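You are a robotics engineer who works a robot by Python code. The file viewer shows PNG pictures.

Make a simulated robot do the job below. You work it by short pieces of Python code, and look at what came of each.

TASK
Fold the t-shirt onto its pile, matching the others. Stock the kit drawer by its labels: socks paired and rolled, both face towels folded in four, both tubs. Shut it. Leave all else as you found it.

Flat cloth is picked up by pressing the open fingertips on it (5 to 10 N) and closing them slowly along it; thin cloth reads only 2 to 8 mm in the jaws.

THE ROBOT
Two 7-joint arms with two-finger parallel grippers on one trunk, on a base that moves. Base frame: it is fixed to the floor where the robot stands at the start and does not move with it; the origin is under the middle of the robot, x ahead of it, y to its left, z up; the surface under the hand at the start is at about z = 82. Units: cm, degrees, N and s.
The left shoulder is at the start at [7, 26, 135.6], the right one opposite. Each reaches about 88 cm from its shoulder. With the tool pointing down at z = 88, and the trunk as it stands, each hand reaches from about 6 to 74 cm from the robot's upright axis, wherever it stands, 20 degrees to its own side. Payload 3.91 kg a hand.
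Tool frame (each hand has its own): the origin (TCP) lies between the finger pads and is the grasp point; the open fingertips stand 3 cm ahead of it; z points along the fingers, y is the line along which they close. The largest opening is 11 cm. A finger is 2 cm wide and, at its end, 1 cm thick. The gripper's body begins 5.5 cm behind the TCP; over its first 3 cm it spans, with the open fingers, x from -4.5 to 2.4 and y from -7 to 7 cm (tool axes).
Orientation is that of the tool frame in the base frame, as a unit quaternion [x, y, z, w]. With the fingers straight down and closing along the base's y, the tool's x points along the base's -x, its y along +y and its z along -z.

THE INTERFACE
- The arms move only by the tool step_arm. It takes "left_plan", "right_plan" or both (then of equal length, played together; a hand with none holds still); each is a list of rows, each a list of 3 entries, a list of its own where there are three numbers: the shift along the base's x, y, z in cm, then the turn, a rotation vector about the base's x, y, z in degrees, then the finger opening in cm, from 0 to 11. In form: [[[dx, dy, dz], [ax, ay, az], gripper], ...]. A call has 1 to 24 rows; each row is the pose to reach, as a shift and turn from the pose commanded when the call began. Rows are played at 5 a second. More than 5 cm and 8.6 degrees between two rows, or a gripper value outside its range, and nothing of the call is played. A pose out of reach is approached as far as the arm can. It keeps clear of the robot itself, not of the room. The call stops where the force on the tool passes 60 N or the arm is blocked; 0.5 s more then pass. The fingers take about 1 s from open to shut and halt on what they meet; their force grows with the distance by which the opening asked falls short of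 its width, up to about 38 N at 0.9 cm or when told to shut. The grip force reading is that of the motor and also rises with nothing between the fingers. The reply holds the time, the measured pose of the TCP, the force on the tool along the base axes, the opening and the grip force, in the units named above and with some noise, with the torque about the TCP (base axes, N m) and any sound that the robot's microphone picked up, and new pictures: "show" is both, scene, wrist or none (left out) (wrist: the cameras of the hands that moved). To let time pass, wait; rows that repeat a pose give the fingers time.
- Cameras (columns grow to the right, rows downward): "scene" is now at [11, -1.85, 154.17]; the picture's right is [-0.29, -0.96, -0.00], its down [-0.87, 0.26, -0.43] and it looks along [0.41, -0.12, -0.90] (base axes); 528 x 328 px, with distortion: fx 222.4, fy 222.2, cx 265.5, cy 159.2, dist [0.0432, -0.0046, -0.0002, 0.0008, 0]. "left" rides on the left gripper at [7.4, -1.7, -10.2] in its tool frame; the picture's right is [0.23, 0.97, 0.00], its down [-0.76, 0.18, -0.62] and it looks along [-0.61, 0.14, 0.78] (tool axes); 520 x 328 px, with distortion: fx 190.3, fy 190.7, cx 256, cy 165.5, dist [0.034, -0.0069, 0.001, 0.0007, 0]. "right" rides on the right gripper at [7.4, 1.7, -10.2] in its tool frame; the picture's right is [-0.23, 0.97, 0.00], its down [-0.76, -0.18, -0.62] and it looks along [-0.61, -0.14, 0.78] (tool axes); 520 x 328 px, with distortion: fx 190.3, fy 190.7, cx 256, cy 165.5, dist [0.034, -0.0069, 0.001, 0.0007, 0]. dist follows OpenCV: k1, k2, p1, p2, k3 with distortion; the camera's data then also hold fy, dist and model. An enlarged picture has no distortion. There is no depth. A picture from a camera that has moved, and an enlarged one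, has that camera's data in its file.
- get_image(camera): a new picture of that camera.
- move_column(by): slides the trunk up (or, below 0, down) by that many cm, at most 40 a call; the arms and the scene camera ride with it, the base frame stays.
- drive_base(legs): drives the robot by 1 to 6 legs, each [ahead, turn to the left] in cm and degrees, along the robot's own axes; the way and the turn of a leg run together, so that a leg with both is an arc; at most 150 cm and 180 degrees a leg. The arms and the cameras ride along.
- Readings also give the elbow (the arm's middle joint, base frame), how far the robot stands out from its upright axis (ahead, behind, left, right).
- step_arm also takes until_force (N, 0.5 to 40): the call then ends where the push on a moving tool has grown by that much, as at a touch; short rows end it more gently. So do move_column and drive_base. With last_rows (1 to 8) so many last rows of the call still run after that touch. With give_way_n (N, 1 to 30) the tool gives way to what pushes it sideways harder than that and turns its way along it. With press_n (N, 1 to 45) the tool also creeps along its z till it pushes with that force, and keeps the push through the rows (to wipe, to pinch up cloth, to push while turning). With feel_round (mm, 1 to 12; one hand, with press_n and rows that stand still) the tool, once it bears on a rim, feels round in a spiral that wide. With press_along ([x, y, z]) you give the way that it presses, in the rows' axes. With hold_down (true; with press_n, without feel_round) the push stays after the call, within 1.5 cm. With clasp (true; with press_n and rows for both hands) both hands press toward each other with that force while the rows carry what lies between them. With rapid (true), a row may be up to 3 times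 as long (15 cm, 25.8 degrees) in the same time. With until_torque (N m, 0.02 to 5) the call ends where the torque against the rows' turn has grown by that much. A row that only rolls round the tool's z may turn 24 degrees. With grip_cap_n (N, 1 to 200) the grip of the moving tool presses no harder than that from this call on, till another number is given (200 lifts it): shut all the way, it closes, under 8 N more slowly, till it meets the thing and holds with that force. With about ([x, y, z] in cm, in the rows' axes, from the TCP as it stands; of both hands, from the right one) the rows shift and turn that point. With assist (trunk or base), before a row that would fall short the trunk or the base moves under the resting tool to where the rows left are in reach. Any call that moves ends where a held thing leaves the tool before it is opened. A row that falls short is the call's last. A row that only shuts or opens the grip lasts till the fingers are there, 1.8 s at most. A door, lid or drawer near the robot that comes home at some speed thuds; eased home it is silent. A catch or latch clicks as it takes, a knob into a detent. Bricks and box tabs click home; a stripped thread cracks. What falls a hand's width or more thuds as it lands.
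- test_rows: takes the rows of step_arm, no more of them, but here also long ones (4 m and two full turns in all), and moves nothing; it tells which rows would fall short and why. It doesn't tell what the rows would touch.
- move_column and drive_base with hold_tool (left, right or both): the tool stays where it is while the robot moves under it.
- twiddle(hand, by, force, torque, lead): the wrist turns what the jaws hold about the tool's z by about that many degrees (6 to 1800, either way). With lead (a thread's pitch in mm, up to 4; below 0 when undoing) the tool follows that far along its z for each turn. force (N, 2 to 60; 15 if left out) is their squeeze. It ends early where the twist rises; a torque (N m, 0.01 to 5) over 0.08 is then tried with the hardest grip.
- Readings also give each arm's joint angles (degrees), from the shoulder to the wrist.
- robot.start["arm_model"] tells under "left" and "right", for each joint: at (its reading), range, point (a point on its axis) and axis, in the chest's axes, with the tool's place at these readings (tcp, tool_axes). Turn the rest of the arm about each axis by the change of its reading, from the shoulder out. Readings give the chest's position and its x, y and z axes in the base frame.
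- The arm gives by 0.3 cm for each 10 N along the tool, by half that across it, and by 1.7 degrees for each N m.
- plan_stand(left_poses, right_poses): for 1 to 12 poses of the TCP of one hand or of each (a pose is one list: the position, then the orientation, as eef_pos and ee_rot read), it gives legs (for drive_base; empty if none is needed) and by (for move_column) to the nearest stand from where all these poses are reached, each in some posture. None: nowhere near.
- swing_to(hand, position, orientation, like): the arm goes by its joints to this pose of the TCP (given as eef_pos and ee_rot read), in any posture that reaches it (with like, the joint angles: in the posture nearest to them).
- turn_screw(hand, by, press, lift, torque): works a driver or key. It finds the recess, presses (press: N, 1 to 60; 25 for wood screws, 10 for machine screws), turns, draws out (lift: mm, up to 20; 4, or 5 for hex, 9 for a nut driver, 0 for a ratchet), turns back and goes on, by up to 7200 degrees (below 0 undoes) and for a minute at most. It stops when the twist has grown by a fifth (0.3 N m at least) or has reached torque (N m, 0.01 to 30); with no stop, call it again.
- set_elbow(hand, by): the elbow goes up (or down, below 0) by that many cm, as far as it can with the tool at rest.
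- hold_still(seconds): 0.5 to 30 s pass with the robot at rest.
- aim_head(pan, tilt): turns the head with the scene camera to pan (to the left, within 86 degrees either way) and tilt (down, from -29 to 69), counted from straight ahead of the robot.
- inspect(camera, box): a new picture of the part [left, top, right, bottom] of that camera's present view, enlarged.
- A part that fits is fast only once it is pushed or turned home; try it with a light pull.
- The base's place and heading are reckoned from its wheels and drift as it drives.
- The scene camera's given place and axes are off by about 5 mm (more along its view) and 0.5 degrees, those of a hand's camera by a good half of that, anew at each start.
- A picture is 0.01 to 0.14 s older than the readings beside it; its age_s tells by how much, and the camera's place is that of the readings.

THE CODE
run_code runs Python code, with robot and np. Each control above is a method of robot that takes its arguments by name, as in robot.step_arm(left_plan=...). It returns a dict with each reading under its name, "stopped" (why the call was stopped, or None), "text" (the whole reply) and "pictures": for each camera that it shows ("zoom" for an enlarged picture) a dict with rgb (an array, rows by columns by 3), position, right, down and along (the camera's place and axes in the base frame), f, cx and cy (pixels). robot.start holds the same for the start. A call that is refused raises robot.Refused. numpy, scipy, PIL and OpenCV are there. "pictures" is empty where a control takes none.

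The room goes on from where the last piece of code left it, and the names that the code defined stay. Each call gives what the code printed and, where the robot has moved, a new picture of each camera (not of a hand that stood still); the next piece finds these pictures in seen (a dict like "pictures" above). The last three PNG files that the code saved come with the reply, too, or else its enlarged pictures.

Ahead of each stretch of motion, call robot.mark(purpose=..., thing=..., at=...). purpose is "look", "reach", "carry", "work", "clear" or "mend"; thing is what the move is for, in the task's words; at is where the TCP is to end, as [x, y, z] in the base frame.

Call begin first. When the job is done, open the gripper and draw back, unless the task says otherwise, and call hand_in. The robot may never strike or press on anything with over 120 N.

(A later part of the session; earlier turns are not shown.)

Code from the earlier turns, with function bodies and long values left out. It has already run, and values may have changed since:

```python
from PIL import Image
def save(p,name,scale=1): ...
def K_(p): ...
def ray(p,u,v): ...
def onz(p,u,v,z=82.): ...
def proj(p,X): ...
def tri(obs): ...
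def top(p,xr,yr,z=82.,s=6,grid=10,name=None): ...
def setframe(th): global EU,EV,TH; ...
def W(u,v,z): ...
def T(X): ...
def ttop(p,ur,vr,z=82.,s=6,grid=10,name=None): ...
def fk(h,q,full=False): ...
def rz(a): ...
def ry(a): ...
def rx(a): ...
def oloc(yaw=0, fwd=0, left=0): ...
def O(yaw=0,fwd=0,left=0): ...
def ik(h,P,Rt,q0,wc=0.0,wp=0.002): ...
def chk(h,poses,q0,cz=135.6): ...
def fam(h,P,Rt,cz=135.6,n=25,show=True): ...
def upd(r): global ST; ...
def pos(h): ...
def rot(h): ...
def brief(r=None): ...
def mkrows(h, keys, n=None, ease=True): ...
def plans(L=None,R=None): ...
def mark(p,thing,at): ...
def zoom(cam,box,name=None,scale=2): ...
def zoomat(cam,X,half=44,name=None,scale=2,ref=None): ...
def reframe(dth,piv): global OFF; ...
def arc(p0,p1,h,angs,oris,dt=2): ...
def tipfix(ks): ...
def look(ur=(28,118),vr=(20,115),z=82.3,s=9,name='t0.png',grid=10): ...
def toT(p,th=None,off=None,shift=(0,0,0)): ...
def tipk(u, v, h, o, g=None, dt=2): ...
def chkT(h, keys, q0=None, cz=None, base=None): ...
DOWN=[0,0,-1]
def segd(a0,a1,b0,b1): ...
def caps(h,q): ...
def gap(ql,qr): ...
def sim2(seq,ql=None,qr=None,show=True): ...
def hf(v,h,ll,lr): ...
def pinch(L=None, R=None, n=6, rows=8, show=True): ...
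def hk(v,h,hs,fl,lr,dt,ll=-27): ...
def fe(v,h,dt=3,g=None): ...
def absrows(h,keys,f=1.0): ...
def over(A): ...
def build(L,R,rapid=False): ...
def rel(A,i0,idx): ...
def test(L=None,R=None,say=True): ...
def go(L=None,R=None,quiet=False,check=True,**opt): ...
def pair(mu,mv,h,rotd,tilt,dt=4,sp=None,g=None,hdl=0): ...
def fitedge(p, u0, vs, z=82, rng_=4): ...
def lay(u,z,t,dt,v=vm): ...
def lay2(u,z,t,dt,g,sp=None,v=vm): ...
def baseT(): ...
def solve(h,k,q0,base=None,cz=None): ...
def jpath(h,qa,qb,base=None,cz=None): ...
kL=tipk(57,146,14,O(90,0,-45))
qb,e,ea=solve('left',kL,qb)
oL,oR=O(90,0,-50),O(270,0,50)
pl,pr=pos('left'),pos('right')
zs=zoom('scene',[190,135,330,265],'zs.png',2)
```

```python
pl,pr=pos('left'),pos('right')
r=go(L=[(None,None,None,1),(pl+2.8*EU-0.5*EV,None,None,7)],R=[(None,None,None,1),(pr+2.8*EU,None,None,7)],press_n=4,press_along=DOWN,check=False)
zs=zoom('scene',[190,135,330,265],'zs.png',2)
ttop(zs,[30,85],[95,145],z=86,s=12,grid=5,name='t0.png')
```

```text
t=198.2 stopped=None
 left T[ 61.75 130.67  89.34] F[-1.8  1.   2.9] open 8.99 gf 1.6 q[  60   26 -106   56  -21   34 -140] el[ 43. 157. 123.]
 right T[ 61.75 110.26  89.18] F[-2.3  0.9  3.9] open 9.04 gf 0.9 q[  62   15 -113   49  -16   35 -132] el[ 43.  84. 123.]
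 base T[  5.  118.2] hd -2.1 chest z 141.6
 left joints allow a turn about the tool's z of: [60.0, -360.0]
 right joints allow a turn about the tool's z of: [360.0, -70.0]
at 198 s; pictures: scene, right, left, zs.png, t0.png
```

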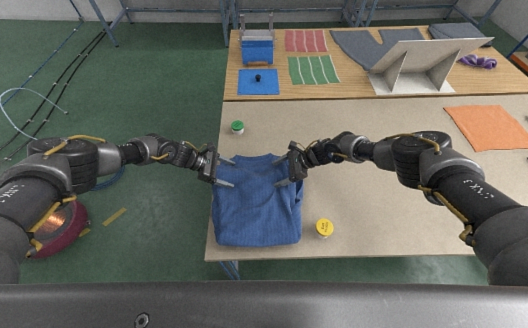

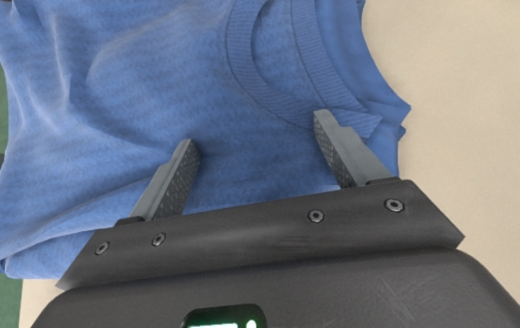

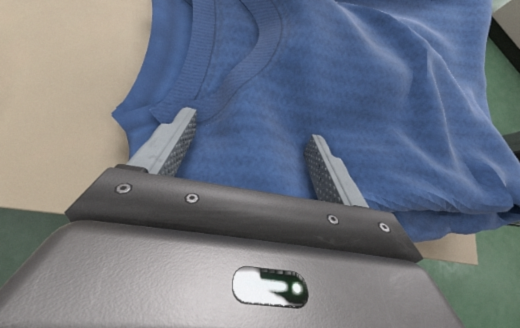

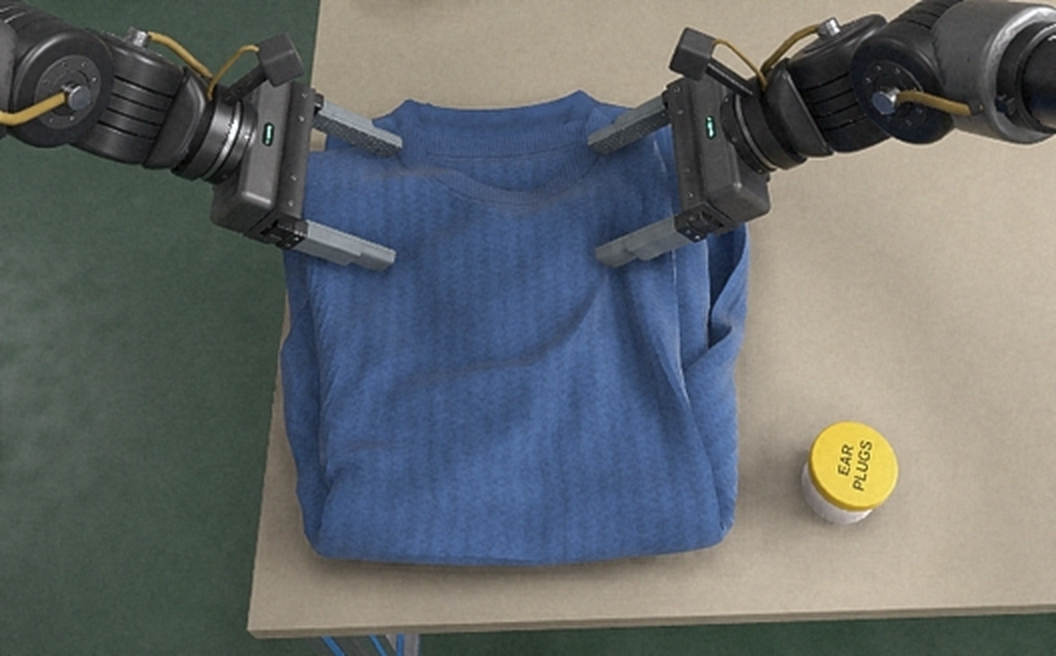

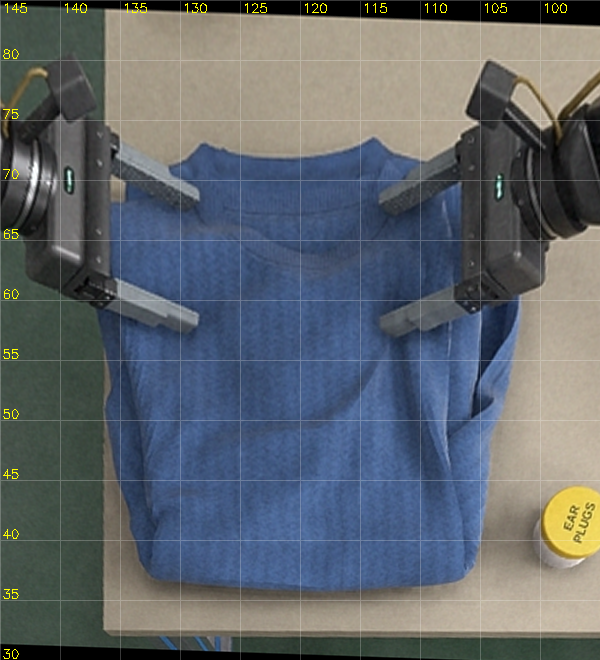

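```python
mark('mend','t-shirt',W(64,110,88))
oL2,oR2=O(90,0,-40),O(270,0,48)
r=go(L=[tipk(61.5,129,8.5,oL,9,dt=2),tipk(63,121,11,O(90,0,-45),6,dt=4),tipk(64.5,111,9.5,oL2,4.5,dt=5)],
     R=[tipk(61.5,112,8.5,oR,9,dt=2),tipk(62,103,9,oR,6,dt=4),tipk(63.5,99.5,4.5,oR2,4.5,dt=5)])
zr=zoom('right',[100,0,420,200],'zr.png',2); zs=zoom('scene',[240,140,340,210],'zs.png',2)
Lw=robot.get_image(camera='left')['pictures']['left']; Rw=robot.get_image(camera='right')['pictures']['right']
a=ttop(Lw,[48,78],[100,125],z=87.2,s=16,grid=5); b=ttop(Rw,[48,78],[95,120],z=82.7,s=16,grid=5)
Image.fromarray(np.hstack([a,b])).save('t0.png')
```

```text
t=201.1 stopped=None
 left T[ 64.66 112.93  93.77] F[-0.1 -0.1 -0.1] open 4.54 gf 0.0 q[  67    4 -106   49  -31   20 -127] el[ 47. 143. 126.]
 right T[63.7  97.27 88.44] F[0.2 0.3 0.3] open 4.54 gf 0.0 q[  62   20 -118   38  -14   50 -137] el[ 42.  80. 123.]
 base T[  5.  118.2] hd -2.1 chest z 141.6
 left joints allow a turn about the tool's z of: [80.0, -360.0]
 right joints allow a turn about the tool's z of: [340.0, -70.0]
at 201 s; pictures: scene, right, left, zr.png, zs.png, t0.png
```

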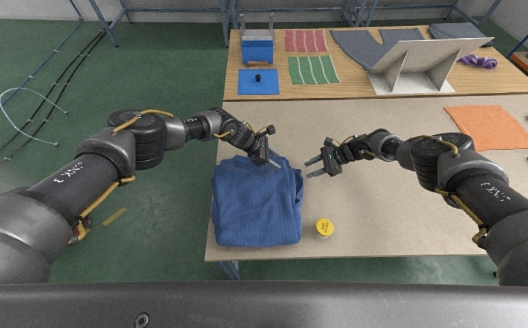

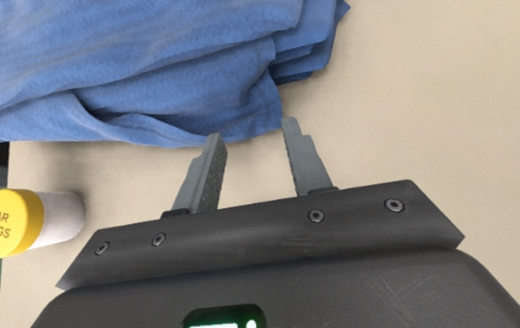

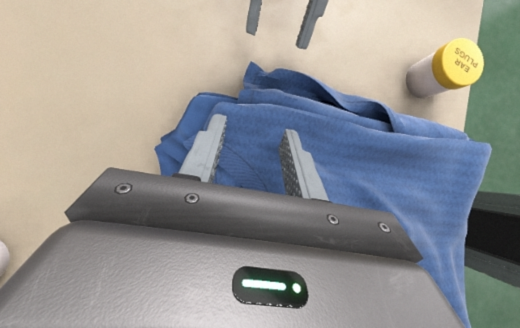

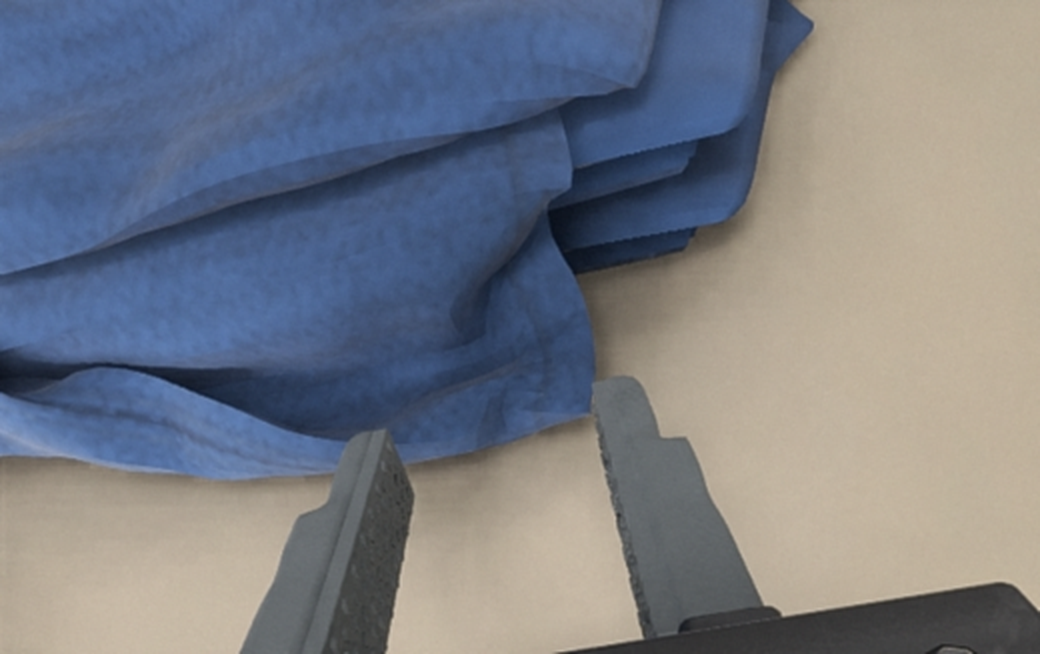

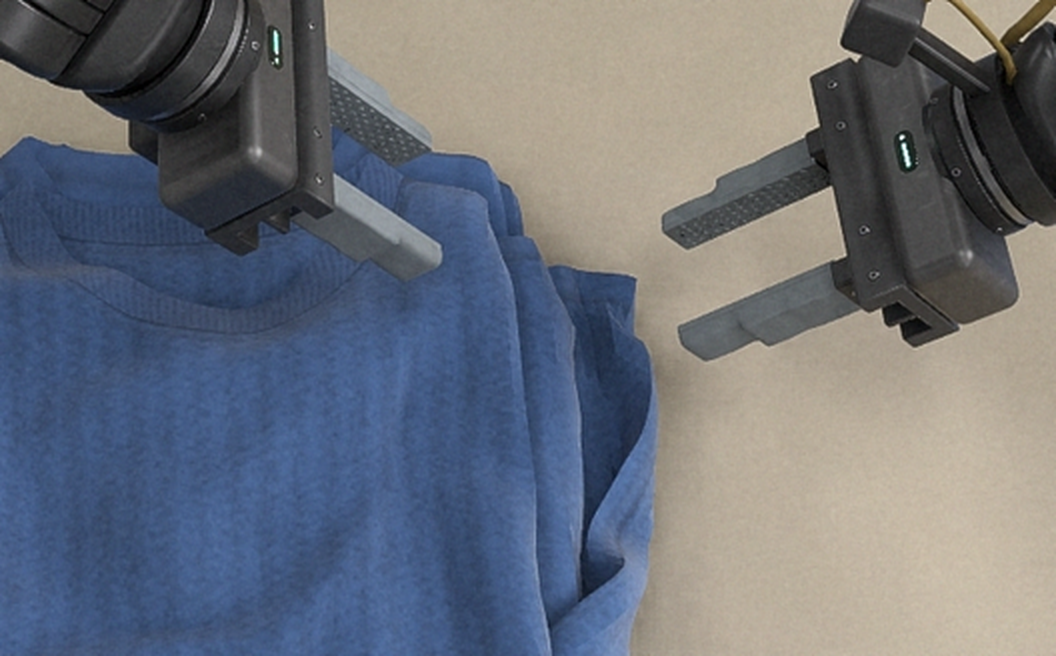

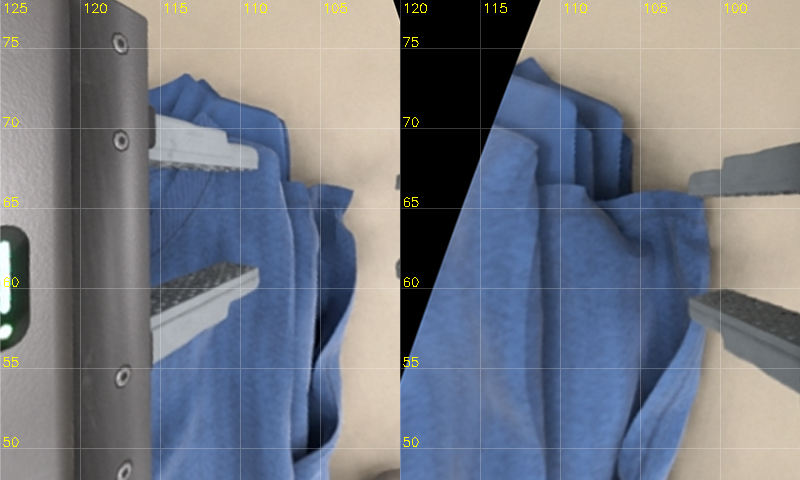

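```python
def t3(*obs):
    X,e=tri(list(obs)); print(np.round(T(X),2),np.round(e,2)); return T(X)
c1=t3((zr,296,205),(Lw,250,62),(zs,637/2,277/2))
c2=t3((zr,318,43),(zs,487/2,203/2))
t3((zr,285,94),(zs,535/2,243/2))
t3((zr,275,104),(zs,549/2,268/2))
t3((zr,130,195),(zs,590/2,500/2))
```

```text
[ 65.99 101.01  83.6 ] [0.35 0.11 0.27]
[ 68.25 107.82  86.57] [0.1 0.1]
[ 66.26 105.85  86.23] [0.17 0.17]
[ 65.46 105.45  85.91] [0.12 0.12]
[ 55.63 104.2   82.98] [0.24 0.24]
at 201 s; pictures: none, as the robot has not moved
```

```python
go(L=[tipk(63.4,108.7,5.6,oL2,4.5,dt=4)],R=[tipk(62.8,103.0,1.5,oR2,4.5,dt=4)],quiet=True)
go(L=[(None,None,None,4)],R=[(None,None,None,4)],press_n=7,press_along=DOWN,check=False)
r=pinch(L=np.zeros(3),R=np.zeros(3),n=7,rows=9)
```

```text
t=204.0 stopped=None
 left T[ 63.39 110.62  89.47] F[0.3 1.  6.1] open 4.52 gf 0.0 q[  62   -3 -110   36  -28   24 -129] el[ 45. 138. 123.]
 right T[ 62.77 100.74  85.04] F[ 0.6 -1.   6.8] open 4.52 gf 0.1 q[  57   14 -118   28  -12   52 -136] el[ 41.  85. 120.]
 base T[  5.  118.2] hd -2.1 chest z 141.6
 left_mean force: [0.2, 0.74, 3.65]
 right_mean force: [0.49, -0.5, 3.89]
 left joints allow a turn about the tool's z of: [80.0, -330.0]
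 right joints allow a turn about the tool's z of: [320.0, -70.0]
t=217.4 stopped=None
 left T[ 63.41 110.58  89.43] F[0.3 0.9 7.6] open 0.70 gf 7.4 q[  62   -3 -110   36  -27   25 -129] el[ 45. 138. 123.]
 right T[ 62.73 100.79  85.02] F[-1.1  0.   6.6] open 0.54 gf 5.3 q[  57   13 -118   27  -12   52 -136] el[ 41.  85. 120.]
 base T[  5.  118.2] hd -2.1 chest z 141.6
 left_mean force: [0.18, 0.87, 6.98]
 right_mean force: [-1.16, -0.07, 6.94]
 left joints allow a turn about the tool's z of: [80.0, -330.0]
 right joints allow a turn about the tool's z of: [320.0, -70.0]
at 217 s; pictures: scene, right, left, zl.png, zr.png
```

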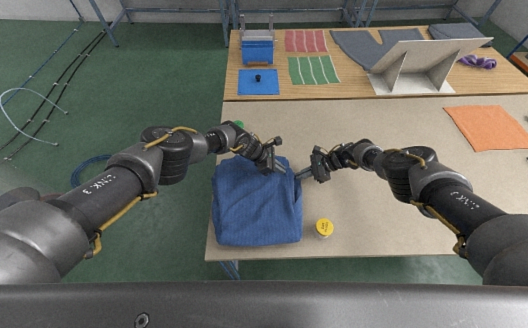

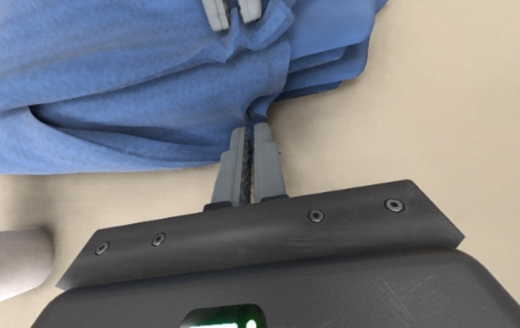

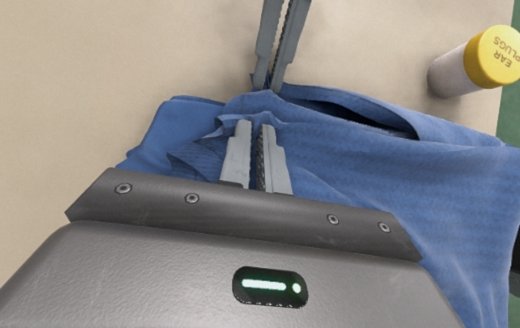

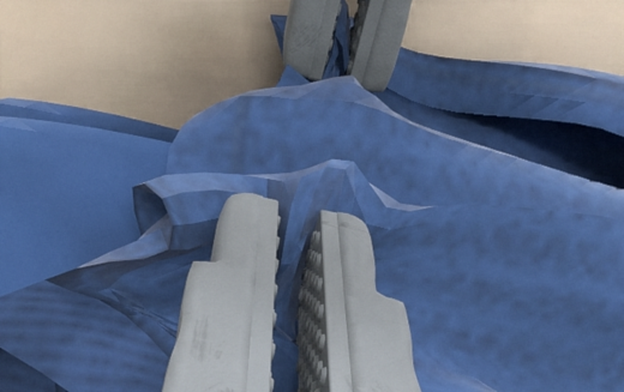

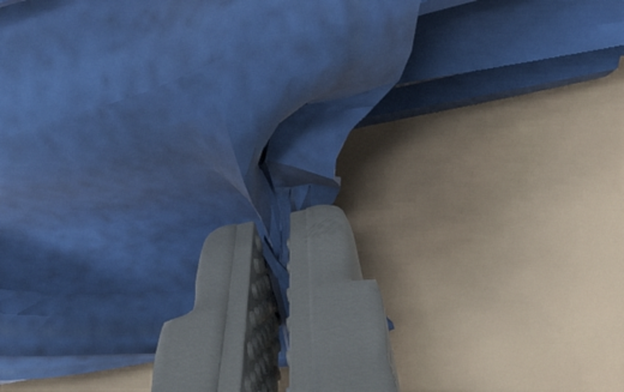

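```python
oR3=O(270,0,60)
r=go(L=[tipk(63.4,109.5,8,oL2,dt=2),tipk(63,114.5,13,oL2,dt=4),tipk(63,115,13,oL2,dt=7)],
     R=[tipk(62.8,102.8,1.6,oR2,dt=3),tipk(62.8,103.2,6.3,O(270,0,54),dt=4),tipk(63.5,107.5,6.8,oR3,dt=3),tipk(64,111.3,6.0,oR3,dt=3)])
zr=zoom('right',[60,0,460,250],'zr.png',2); zs=zoom('scene',[230,140,350,250],'zs.png',2)
```

```text
t=221.0 stopped=None
 left T[ 63.01 116.9   96.94] F[-0.2  0.  -0.5] open 0.62 gf 4.6 q[  70   14 -105   66  -33   14 -124] el[ 48. 149. 128.]
 right T[ 64.02 108.69  89.22] F[-0.3 -0.3  0.7] open 0.50 gf 4.7 q[  57   10 -111   30   -8   54 -132] el[ 42.  87. 120.]
 base T[  5.  118.2] hd -2.1 chest z 141.6
 left joints allow a turn about the tool's z of: [80.0, -360.0]
 right joints allow a turn about the tool's z of: [320.0, -70.0]
at 221 s; pictures: scene, right, left, zr.png, zs.png
```

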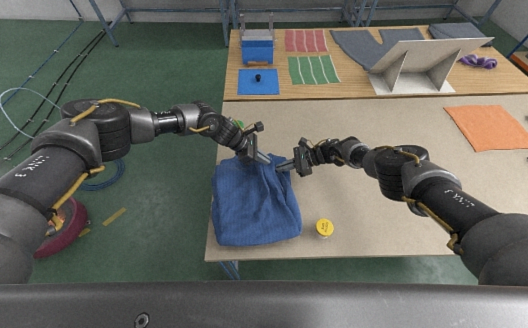

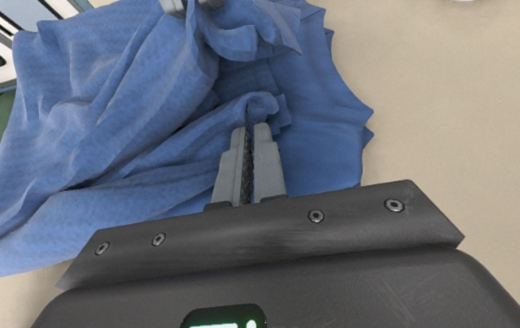

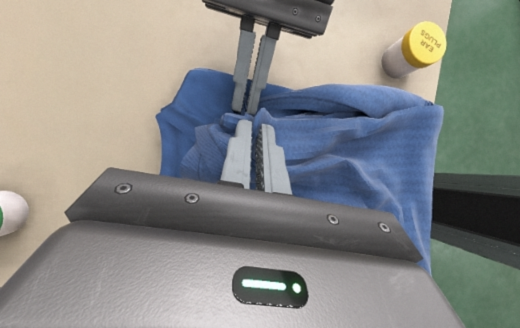

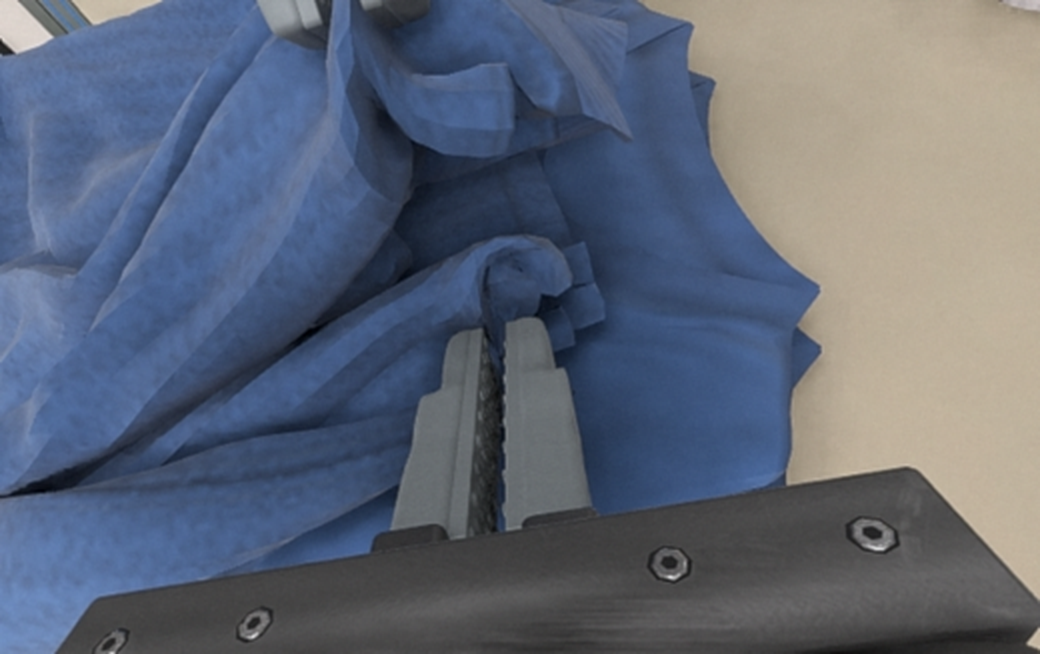

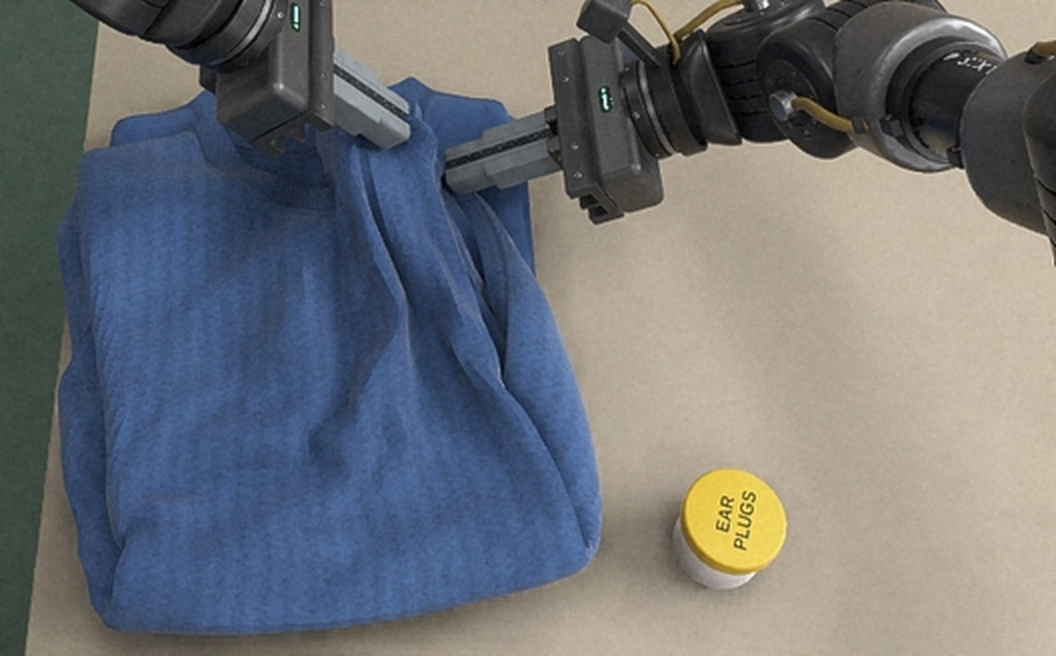

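```python
r=go(L=[tipk(64,115,13,oL2,dt=3),tipk(64,115,13,oL2,dt=4),tipk(64.2,114.5,12.5,oL2,dt=4)],
     R=[tipk(66,110.8,5.3,oR3,dt=3),tipk(66,110.8,5.4,oR3,2.5,dt=4),tipk(65,102,9.5,oR3,3,dt=4)],quiet=True)
r=go(L=[tipk(65,110,9.5,oL2,dt=3),tipk(65.5,107.6,6.6,oL2,dt=3)],R=[tipk(56,97,9,O(270,0,50),8,dt=6)])
zr=zoom('right',[60,0,460,250],'zr.png',2); zs=zoom('scene',[200,140,350,255],'zs.png',2)
```

```text
Traceback (most recent call last):
  File "code61", line 2, in <module>
    r=go(L=[tipk(64,115,13,oL2,dt=3),tipk(64,115,13,oL2,dt=4),tipk(64.2,114.5,12.5,oL2,dt=4)],
  File "code38", line 30, in go
    if 'every row is in reach' not in t: raise RuntimeError(t)
                                         ^^^^^^^^^^^^^^^^^^^^^
RuntimeError: right hand would fall short: row 2, 3, 4, 5, 6, 7, 8 (row 2: the arm is stretched; short by 0.7 cm and 0.0 degrees; another posture of the arm reaches the last pose; with assist the robot looks for a place from which the rows are in reach)
at 221 s; pictures: scene
```

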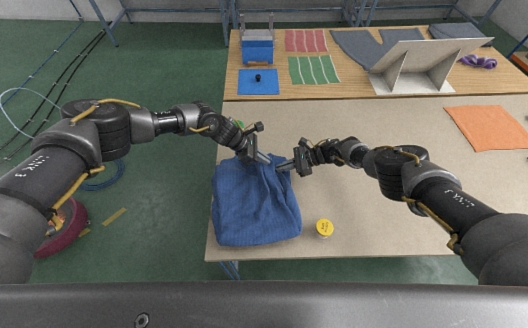

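```python
oR4=rz(-14)*oR3
r=go(L=[tipk(64,115,13,oL2,dt=3),tipk(64,115,13,oL2,dt=4),tipk(64.2,114.5,12.5,oL2,dt=4)],
     R=[tipk(66,110.8,5.3,oR4,dt=3),tipk(66,110.8,5.4,oR4,2.5,dt=4),tipk(64,102,9.5,oR4,3,dt=4)],quiet=True)
r=go(L=[tipk(65,110,9.5,oL2,dt=3),tipk(65.5,107.6,6.6,oL2,dt=3)],R=[tipk(56,97,9,O(270,0,50),8,dt=6)])
zr=zoom('right',[60,0,460,250],'zr.png',2); zs=zoom('scene',[200,140,350,255],'zs.png',2)
```

```text
t=226.2 stopped=None
 left T[ 65.45 109.51  90.92] F[-0.5  0.7  0.3] open 0.62 gf 4.6 q[  64   -8 -113   27  -28   31 -128] el[ 45. 135. 124.]
 right T[55.95 94.7  92.96] F[0.1 0.  0.2] open 8.00 gf 0.1 q[  66   39 -115   73  -16   34 -139] el[ 38.  69. 128.]
 base T[  5.  118.2] hd -2.1 chest z 141.6
 left joints allow a turn about the tool's z of: [80.0, -310.0]
 right joints allow a turn about the tool's z of: [350.0, -50.0]
at 227 s; pictures: scene, right, left, zr.png, zs.png
```

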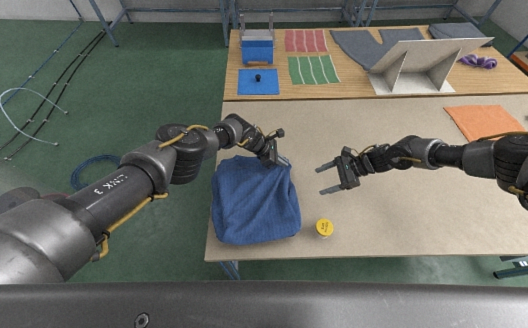

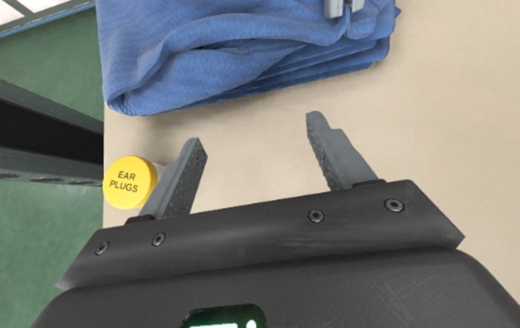

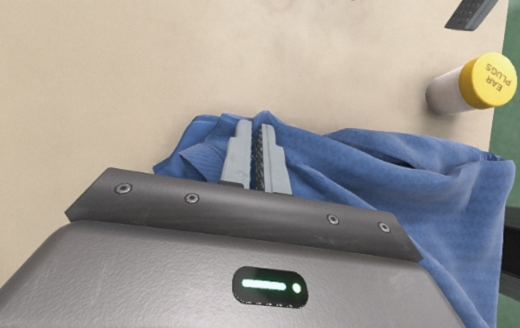

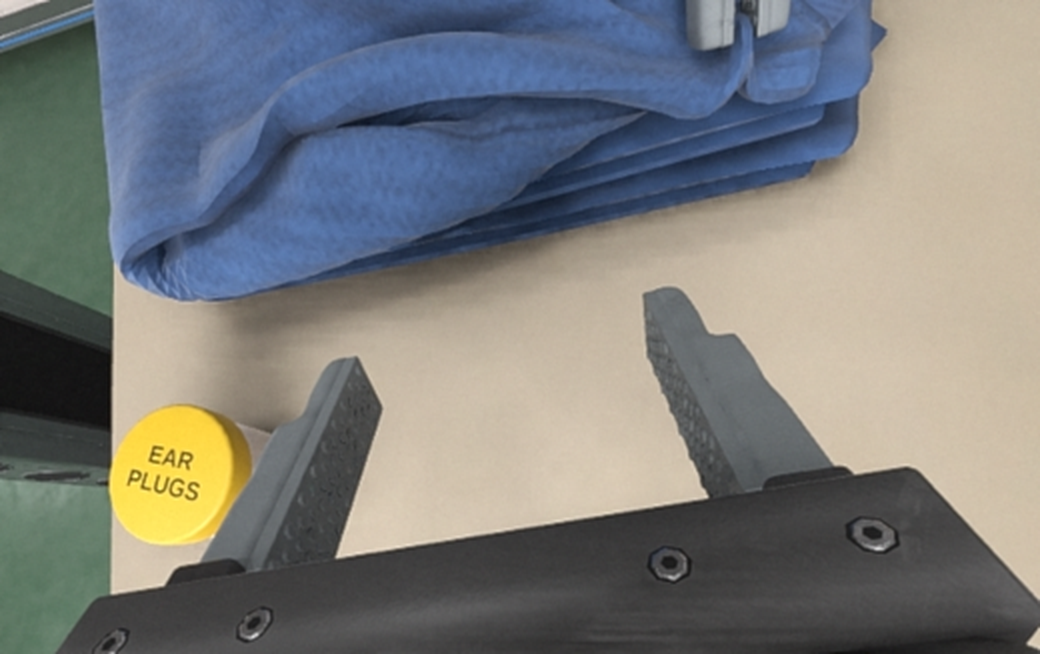

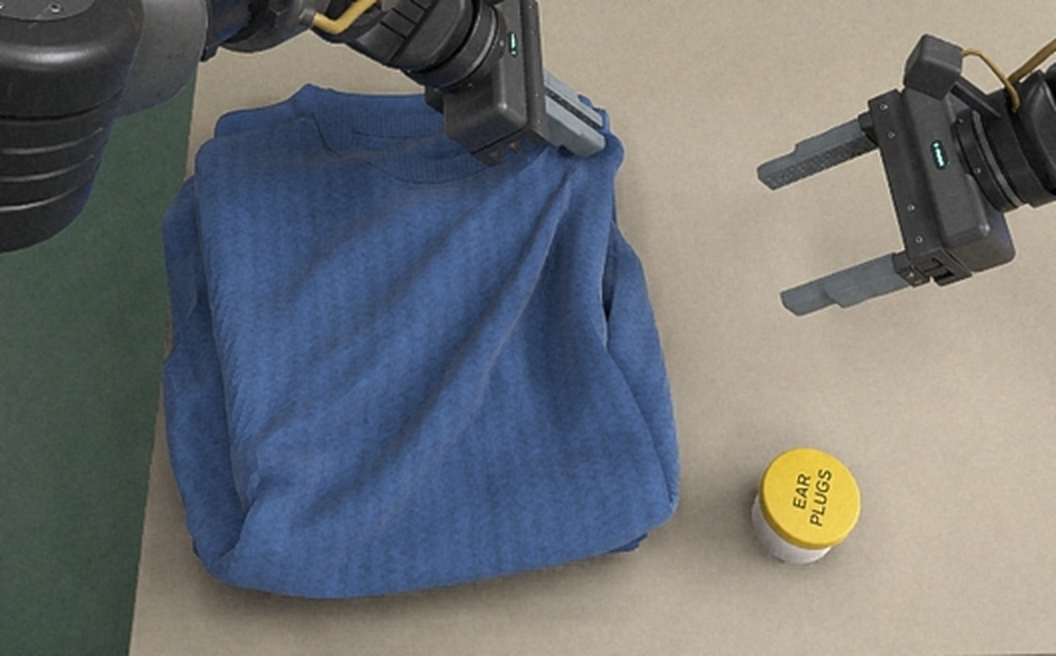

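```python
oL3=rz(8)*oL2
go(L=[tipk(65.5,107.8,5.9,oL2,dt=2),tipk(65.7,107.9,5.8,oL2,4,dt=4),tipk(64.5,111,10,oL2,4.5,dt=3)],quiet=True)
r=go(L=[tipk(61,127,13,O(90,0,-45),4.5,dt=5),tipk(60,141,9,O(90,0,-50),4.5,dt=5)],R=[tipk(56,99,11,O(270,0,48),6,dt=4),tipk(57,103,13,O(270,0,45),4.5,dt=6)])
zl=zoom('left',[60,0,460,250],'zl.png',2); zs=zoom('scene',[190,135,330,265],'zs.png',2)
ttop(zs,[30,85],[95,145],z=86.5,s=12,grid=5,name='t0.png')
```

```text
t=231.5 stopped=None
 left T[ 60.04 143.26  92.9 ] F[-0.1 -0.2 -0.1] open 4.32 gf 0.0 q[  62   41 -103   63  -28   39 -147] el[ 40. 166. 127.]
 right T[ 56.99 100.83  97.06] F[ 0.  -0.6  0. ] open 4.49 gf 0.0 q[  72   36 -114   83  -22   22 -132] el[ 41.  71. 131.]
 base T[  5.  118.2] hd -2.1 chest z 141.7
 left joints allow a turn about the tool's z of: [60.0, -360.0]
 right joints allow a turn about the tool's z of: [340.0, -50.0]
at 231 s; pictures: scene, right, left, zl.png, zs.png, t0.png
```

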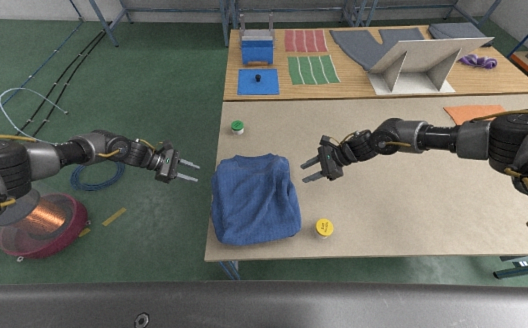

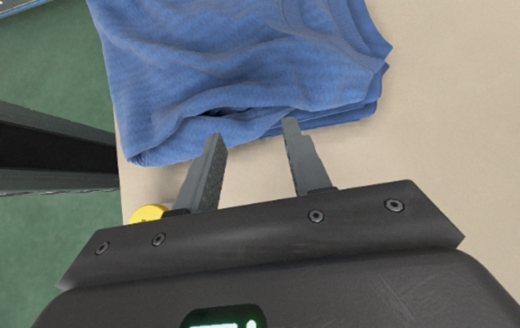

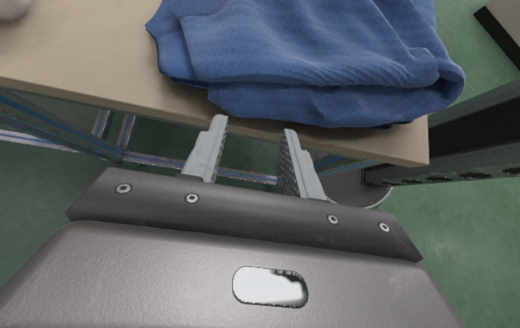

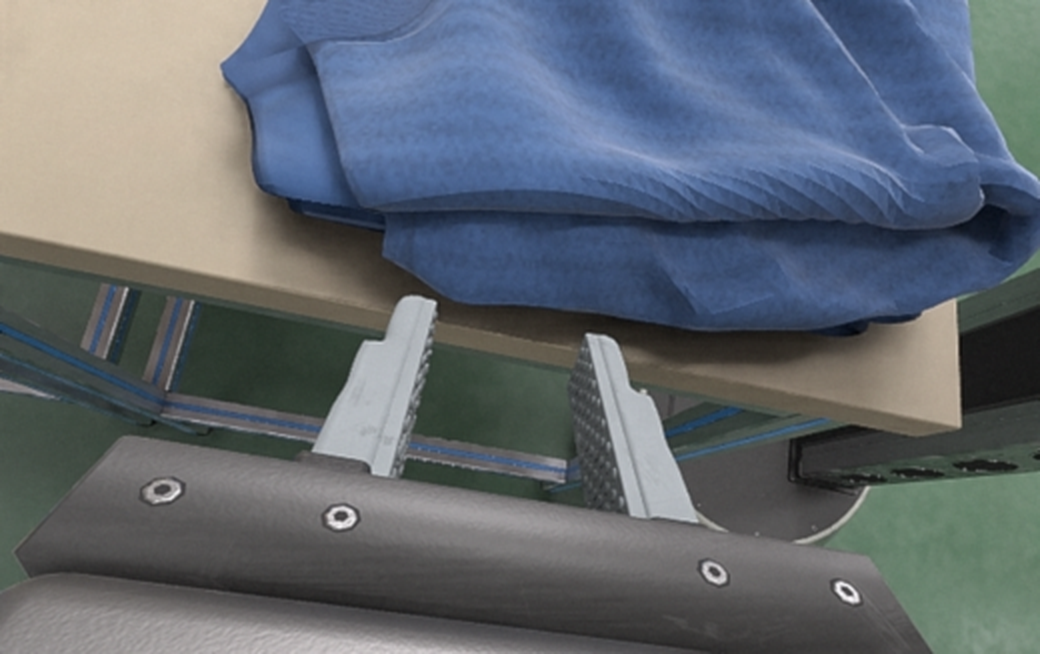

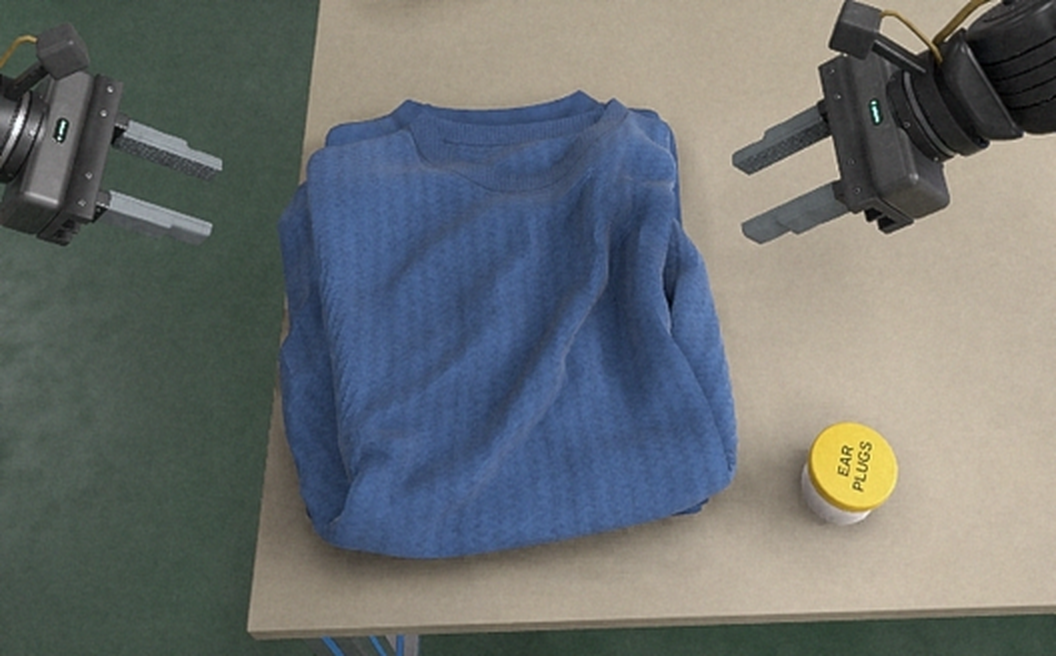

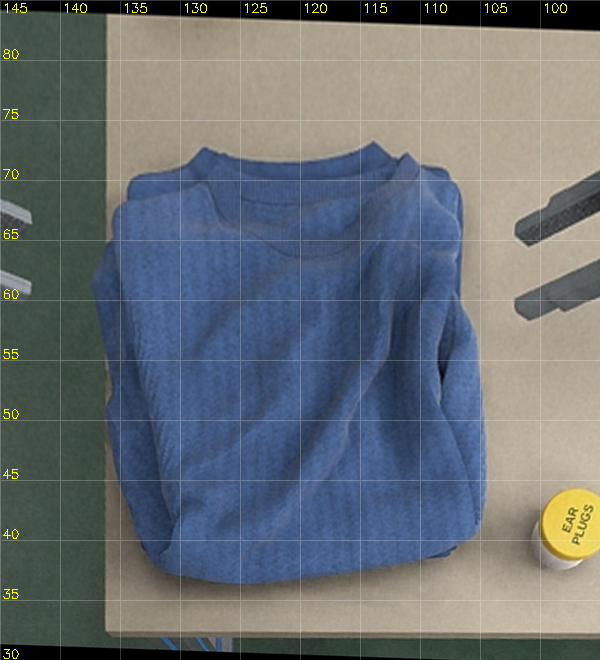

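```python
t3((zl,383/2,257/2),(zs,299/2,186/2))
t3((zl,455/2,301/2),(zs,280/2,220/2))
t3((zl,357/2,205/2),(zs,309/2,160/2))
t3((zl,310/2,47/2),(zs,412/2,133/2))
t3((zl,960/2,428/2),(zs,248/2,631/2))
t3((zl,265/2,190/2),(zs,328/2,130/2))
print(T(onz(zl,200/2,265/2,82)),T(onz(zl,700/2,370/2,82)))
```

```text
[ 65.07 136.23  85.82] [0.04 0.04]
[ 61.98 137.41  85.84] [0.01 0.01]
[ 66.18 135.28  87.6 ] [0.09 0.09]
[ 69.83 127.56  85.86] [0.05 0.05]
[ 33.36 136.96  82.21] [0.24 0.24]
[ 70.2  134.43  85.8 ] [0.12 0.12]
[ 73.49 136.54  82.  ] [ 49.06 136.5   82.  ]
at 231 s; pictures: none, as the robot has not moved
```

```python
def pinch(L=None,R=None,n=6,rows=8,show=True,settle=4):
    kw=dict(press_n=n,press_along=DOWN,check=False,quiet=True)
    if settle: go(L=[(None,None,None,settle)] if L is not None else None,R=[(None,None,None,settle)] if R is not None else None,**kw)
    def k(h,s):
        if s is None: return None
        s=np.array(s,float)
        if np.linalg.norm(s)<0.4: s=s+0.4*rot(h).apply([0,1,0])*[1,1,0]
        return [(pos(h)+s,None,0,rows),(None,None,0,2)]
    r=go(L=k('left',L),R=k('right',R),**kw); brief()
    if show:
        if L is not None: zoom('left',[180,70,340,170],'zl.png',1.2)
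        if R is not None: zoom('right',[180,70,340,170],'zr.png',1.2)
    return r
mark('mend','t-shirt',W(63,131,89))
r=upd(robot.move_column(by=-12,hold_tool='both'))
oR2=O(270,0,40)
go(R=[tipk(60.5,122,12,oR2,4.5,dt=5),tipk(63,133,8.5,oR2,4.5,dt=4),tipk(63.2,133.9,5.6,oR2,4.5,dt=3)],L=[tipk(61,143,9,O(90,0,-50),4.5,dt=8)],quiet=True)
r=pinch(R=np.zeros(3),n=7,rows=9,settle=6,show=False)
r=go(R=[tipk(63.2,133,8.5,oR2,dt=2),tipk(63.3,127,14,oR2,dt=4)],L=[tipk(61.5,140,8.5,O(90,0,-50),4.5,dt=6)])
zl=zoom('left',[60,0,460,250],'zl.png',2); zs=zoom('scene',[160,135,330,285],'zs.png',2)
```

```text
t=245.6 stopped=None
 left T[ 60.87 145.27  92.92] F[-0.3  0.  -0.2] open 4.32 gf 0.1 q[  74   51 -101   78  -37   37 -142] el[ 39. 171. 122.]
 right T[ 63.4  132.07  89.59] F[-1.5  1.1  6.8] open 0.55 gf 5.9 q[  75  -10 -110   47  -32   21 -116] el[ 47. 100. 119.]
 base T[  5.  118.2] hd -2.1 chest z 129.8
 left_mean force: [-0.31, 0.04, -0.17]
 right_mean force: [-1.49, 1.03, 6.71]
 right joints allow a turn about the tool's z of: [320.0, -90.0]
t=247.5 stopped=None
 left T[ 61.6  142.37  92.38] F[-0.3  0.1 -0.2] open 4.32 gf 0.1 q[  73   48 -100   79  -36   34 -140] el[ 40. 169. 121.]
 right T[ 63.46 125.12  97.97] F[ 0.5 -0.1 -0.3] open 0.49 gf 3.3 q[  84    5 -104   70  -37   16 -111] el[ 49.  90. 125.]
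 base T[  5.  118.2] hd -2.1 chest z 129.8
 left joints allow a turn about the tool's z of: [50.0, -330.0]
 right joints allow a turn about the tool's z of: [320.0, -90.0]
at 248 s; pictures: scene, right, left, zl.png, zs.png
```

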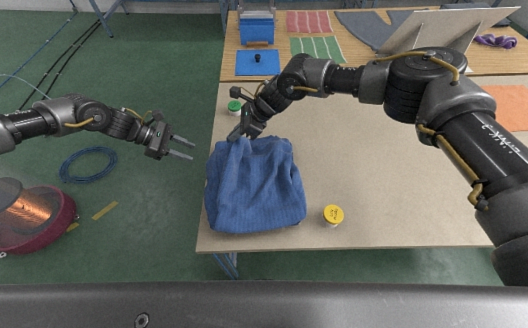

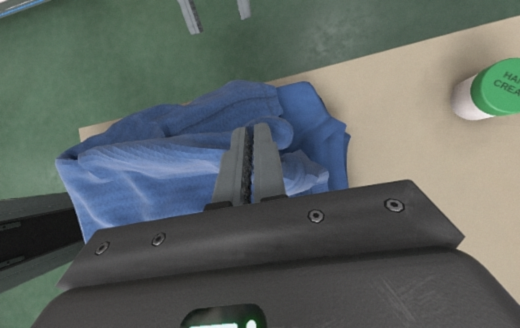

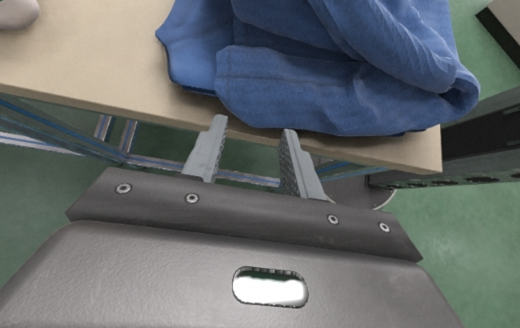

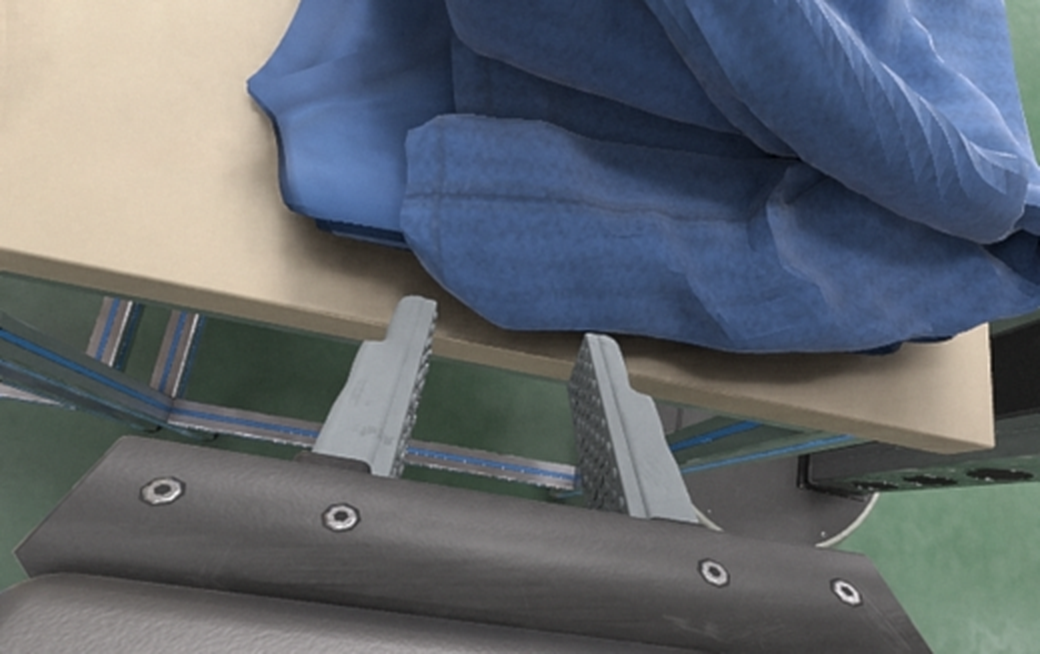

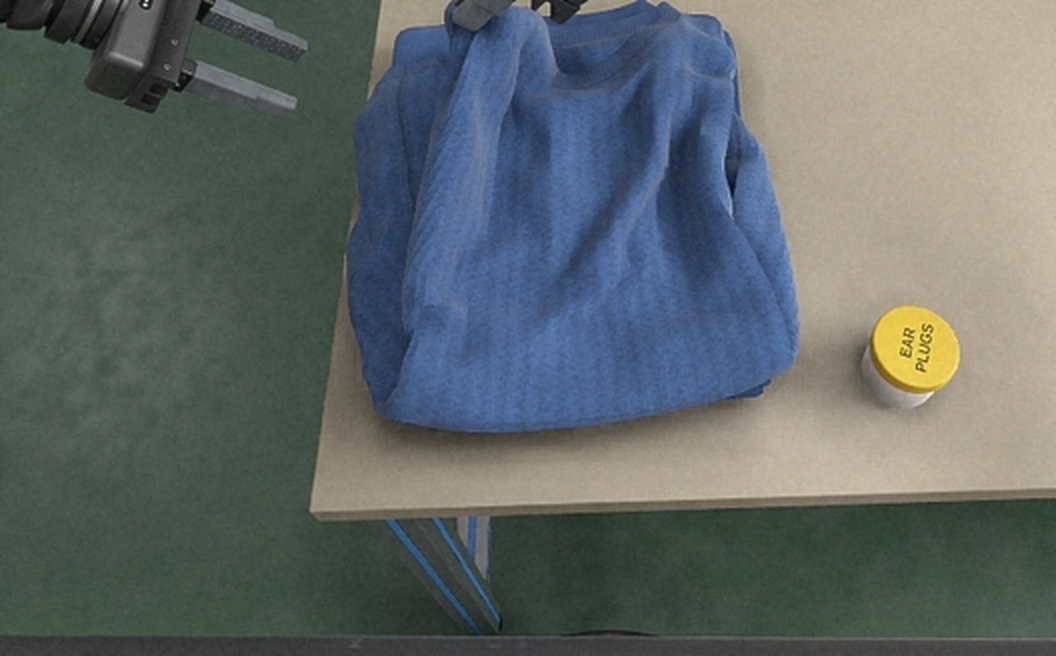

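```python
oL2=O(90,0,-48)
go(L=[tipk(61,135,7,oL2,4.5,dt=3),tipk(61,132.9,5.4,oL2,4.5,dt=3)],R=[tipk(64,125.5,14,oR2,dt=4)],quiet=True)
r=pinch(L=np.zeros(3),n=7,rows=9,settle=6,show=False)
r=go(L=[tipk(61.6,132.2,6.6,oL2,dt=2),tipk(63.5,129.5,7,O(90,0,-55),dt=3),tipk(64.5,127.8,6.2,O(90,0,-58),dt=3)])
zl=zoom('left',[60,0,460,250],'zl.png',2); zs=zoom('scene',[160,115,330,265],'zs.png',2)
```

```text
t=255.4 stopped=None
 left T[ 60.68 135.11  88.99] F[0.4 0.4 6.3] open 0.40 gf 38.3 q[  69   41  -99   81  -33   25 -136] el[ 42. 166. 118.]
 right T[ 63.94 123.48  98.31] F[-0.2 -0.5 -0.4] open 0.32 gf 38.5 q[  84    7 -104   71  -37   17 -112] el[ 49.  89. 125.]
 base T[  5.  118.2] hd -2.1 chest z 129.8
 left_mean force: [0.2, 0.79, 7.46]
 right_mean force: [-0.29, -0.24, -0.3]
 left joints allow a turn about the tool's z of: [60.0, -330.0]
t=257.5 stopped=None
 left T[ 64.38 130.31  89.54] F[-0.7  0.8  1. ] open 0.38 gf 38.1 q[  66   33  -96   68  -29   36 -137] el[ 44. 161. 116.]
 right T[ 63.99 123.49  98.29] F[ 0.4 -0.4 -0.4] open 0.32 gf 38.2 q[  84    7 -104   71  -37   17 -112] el[ 49.  89. 126.]
 base T[  5.  118.2] hd -2.1 chest z 129.8
 left joints allow a turn about the tool's z of: [70.0, -350.0]
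at 258 s; pictures: scene, right, left, zl.png, zs.png
```

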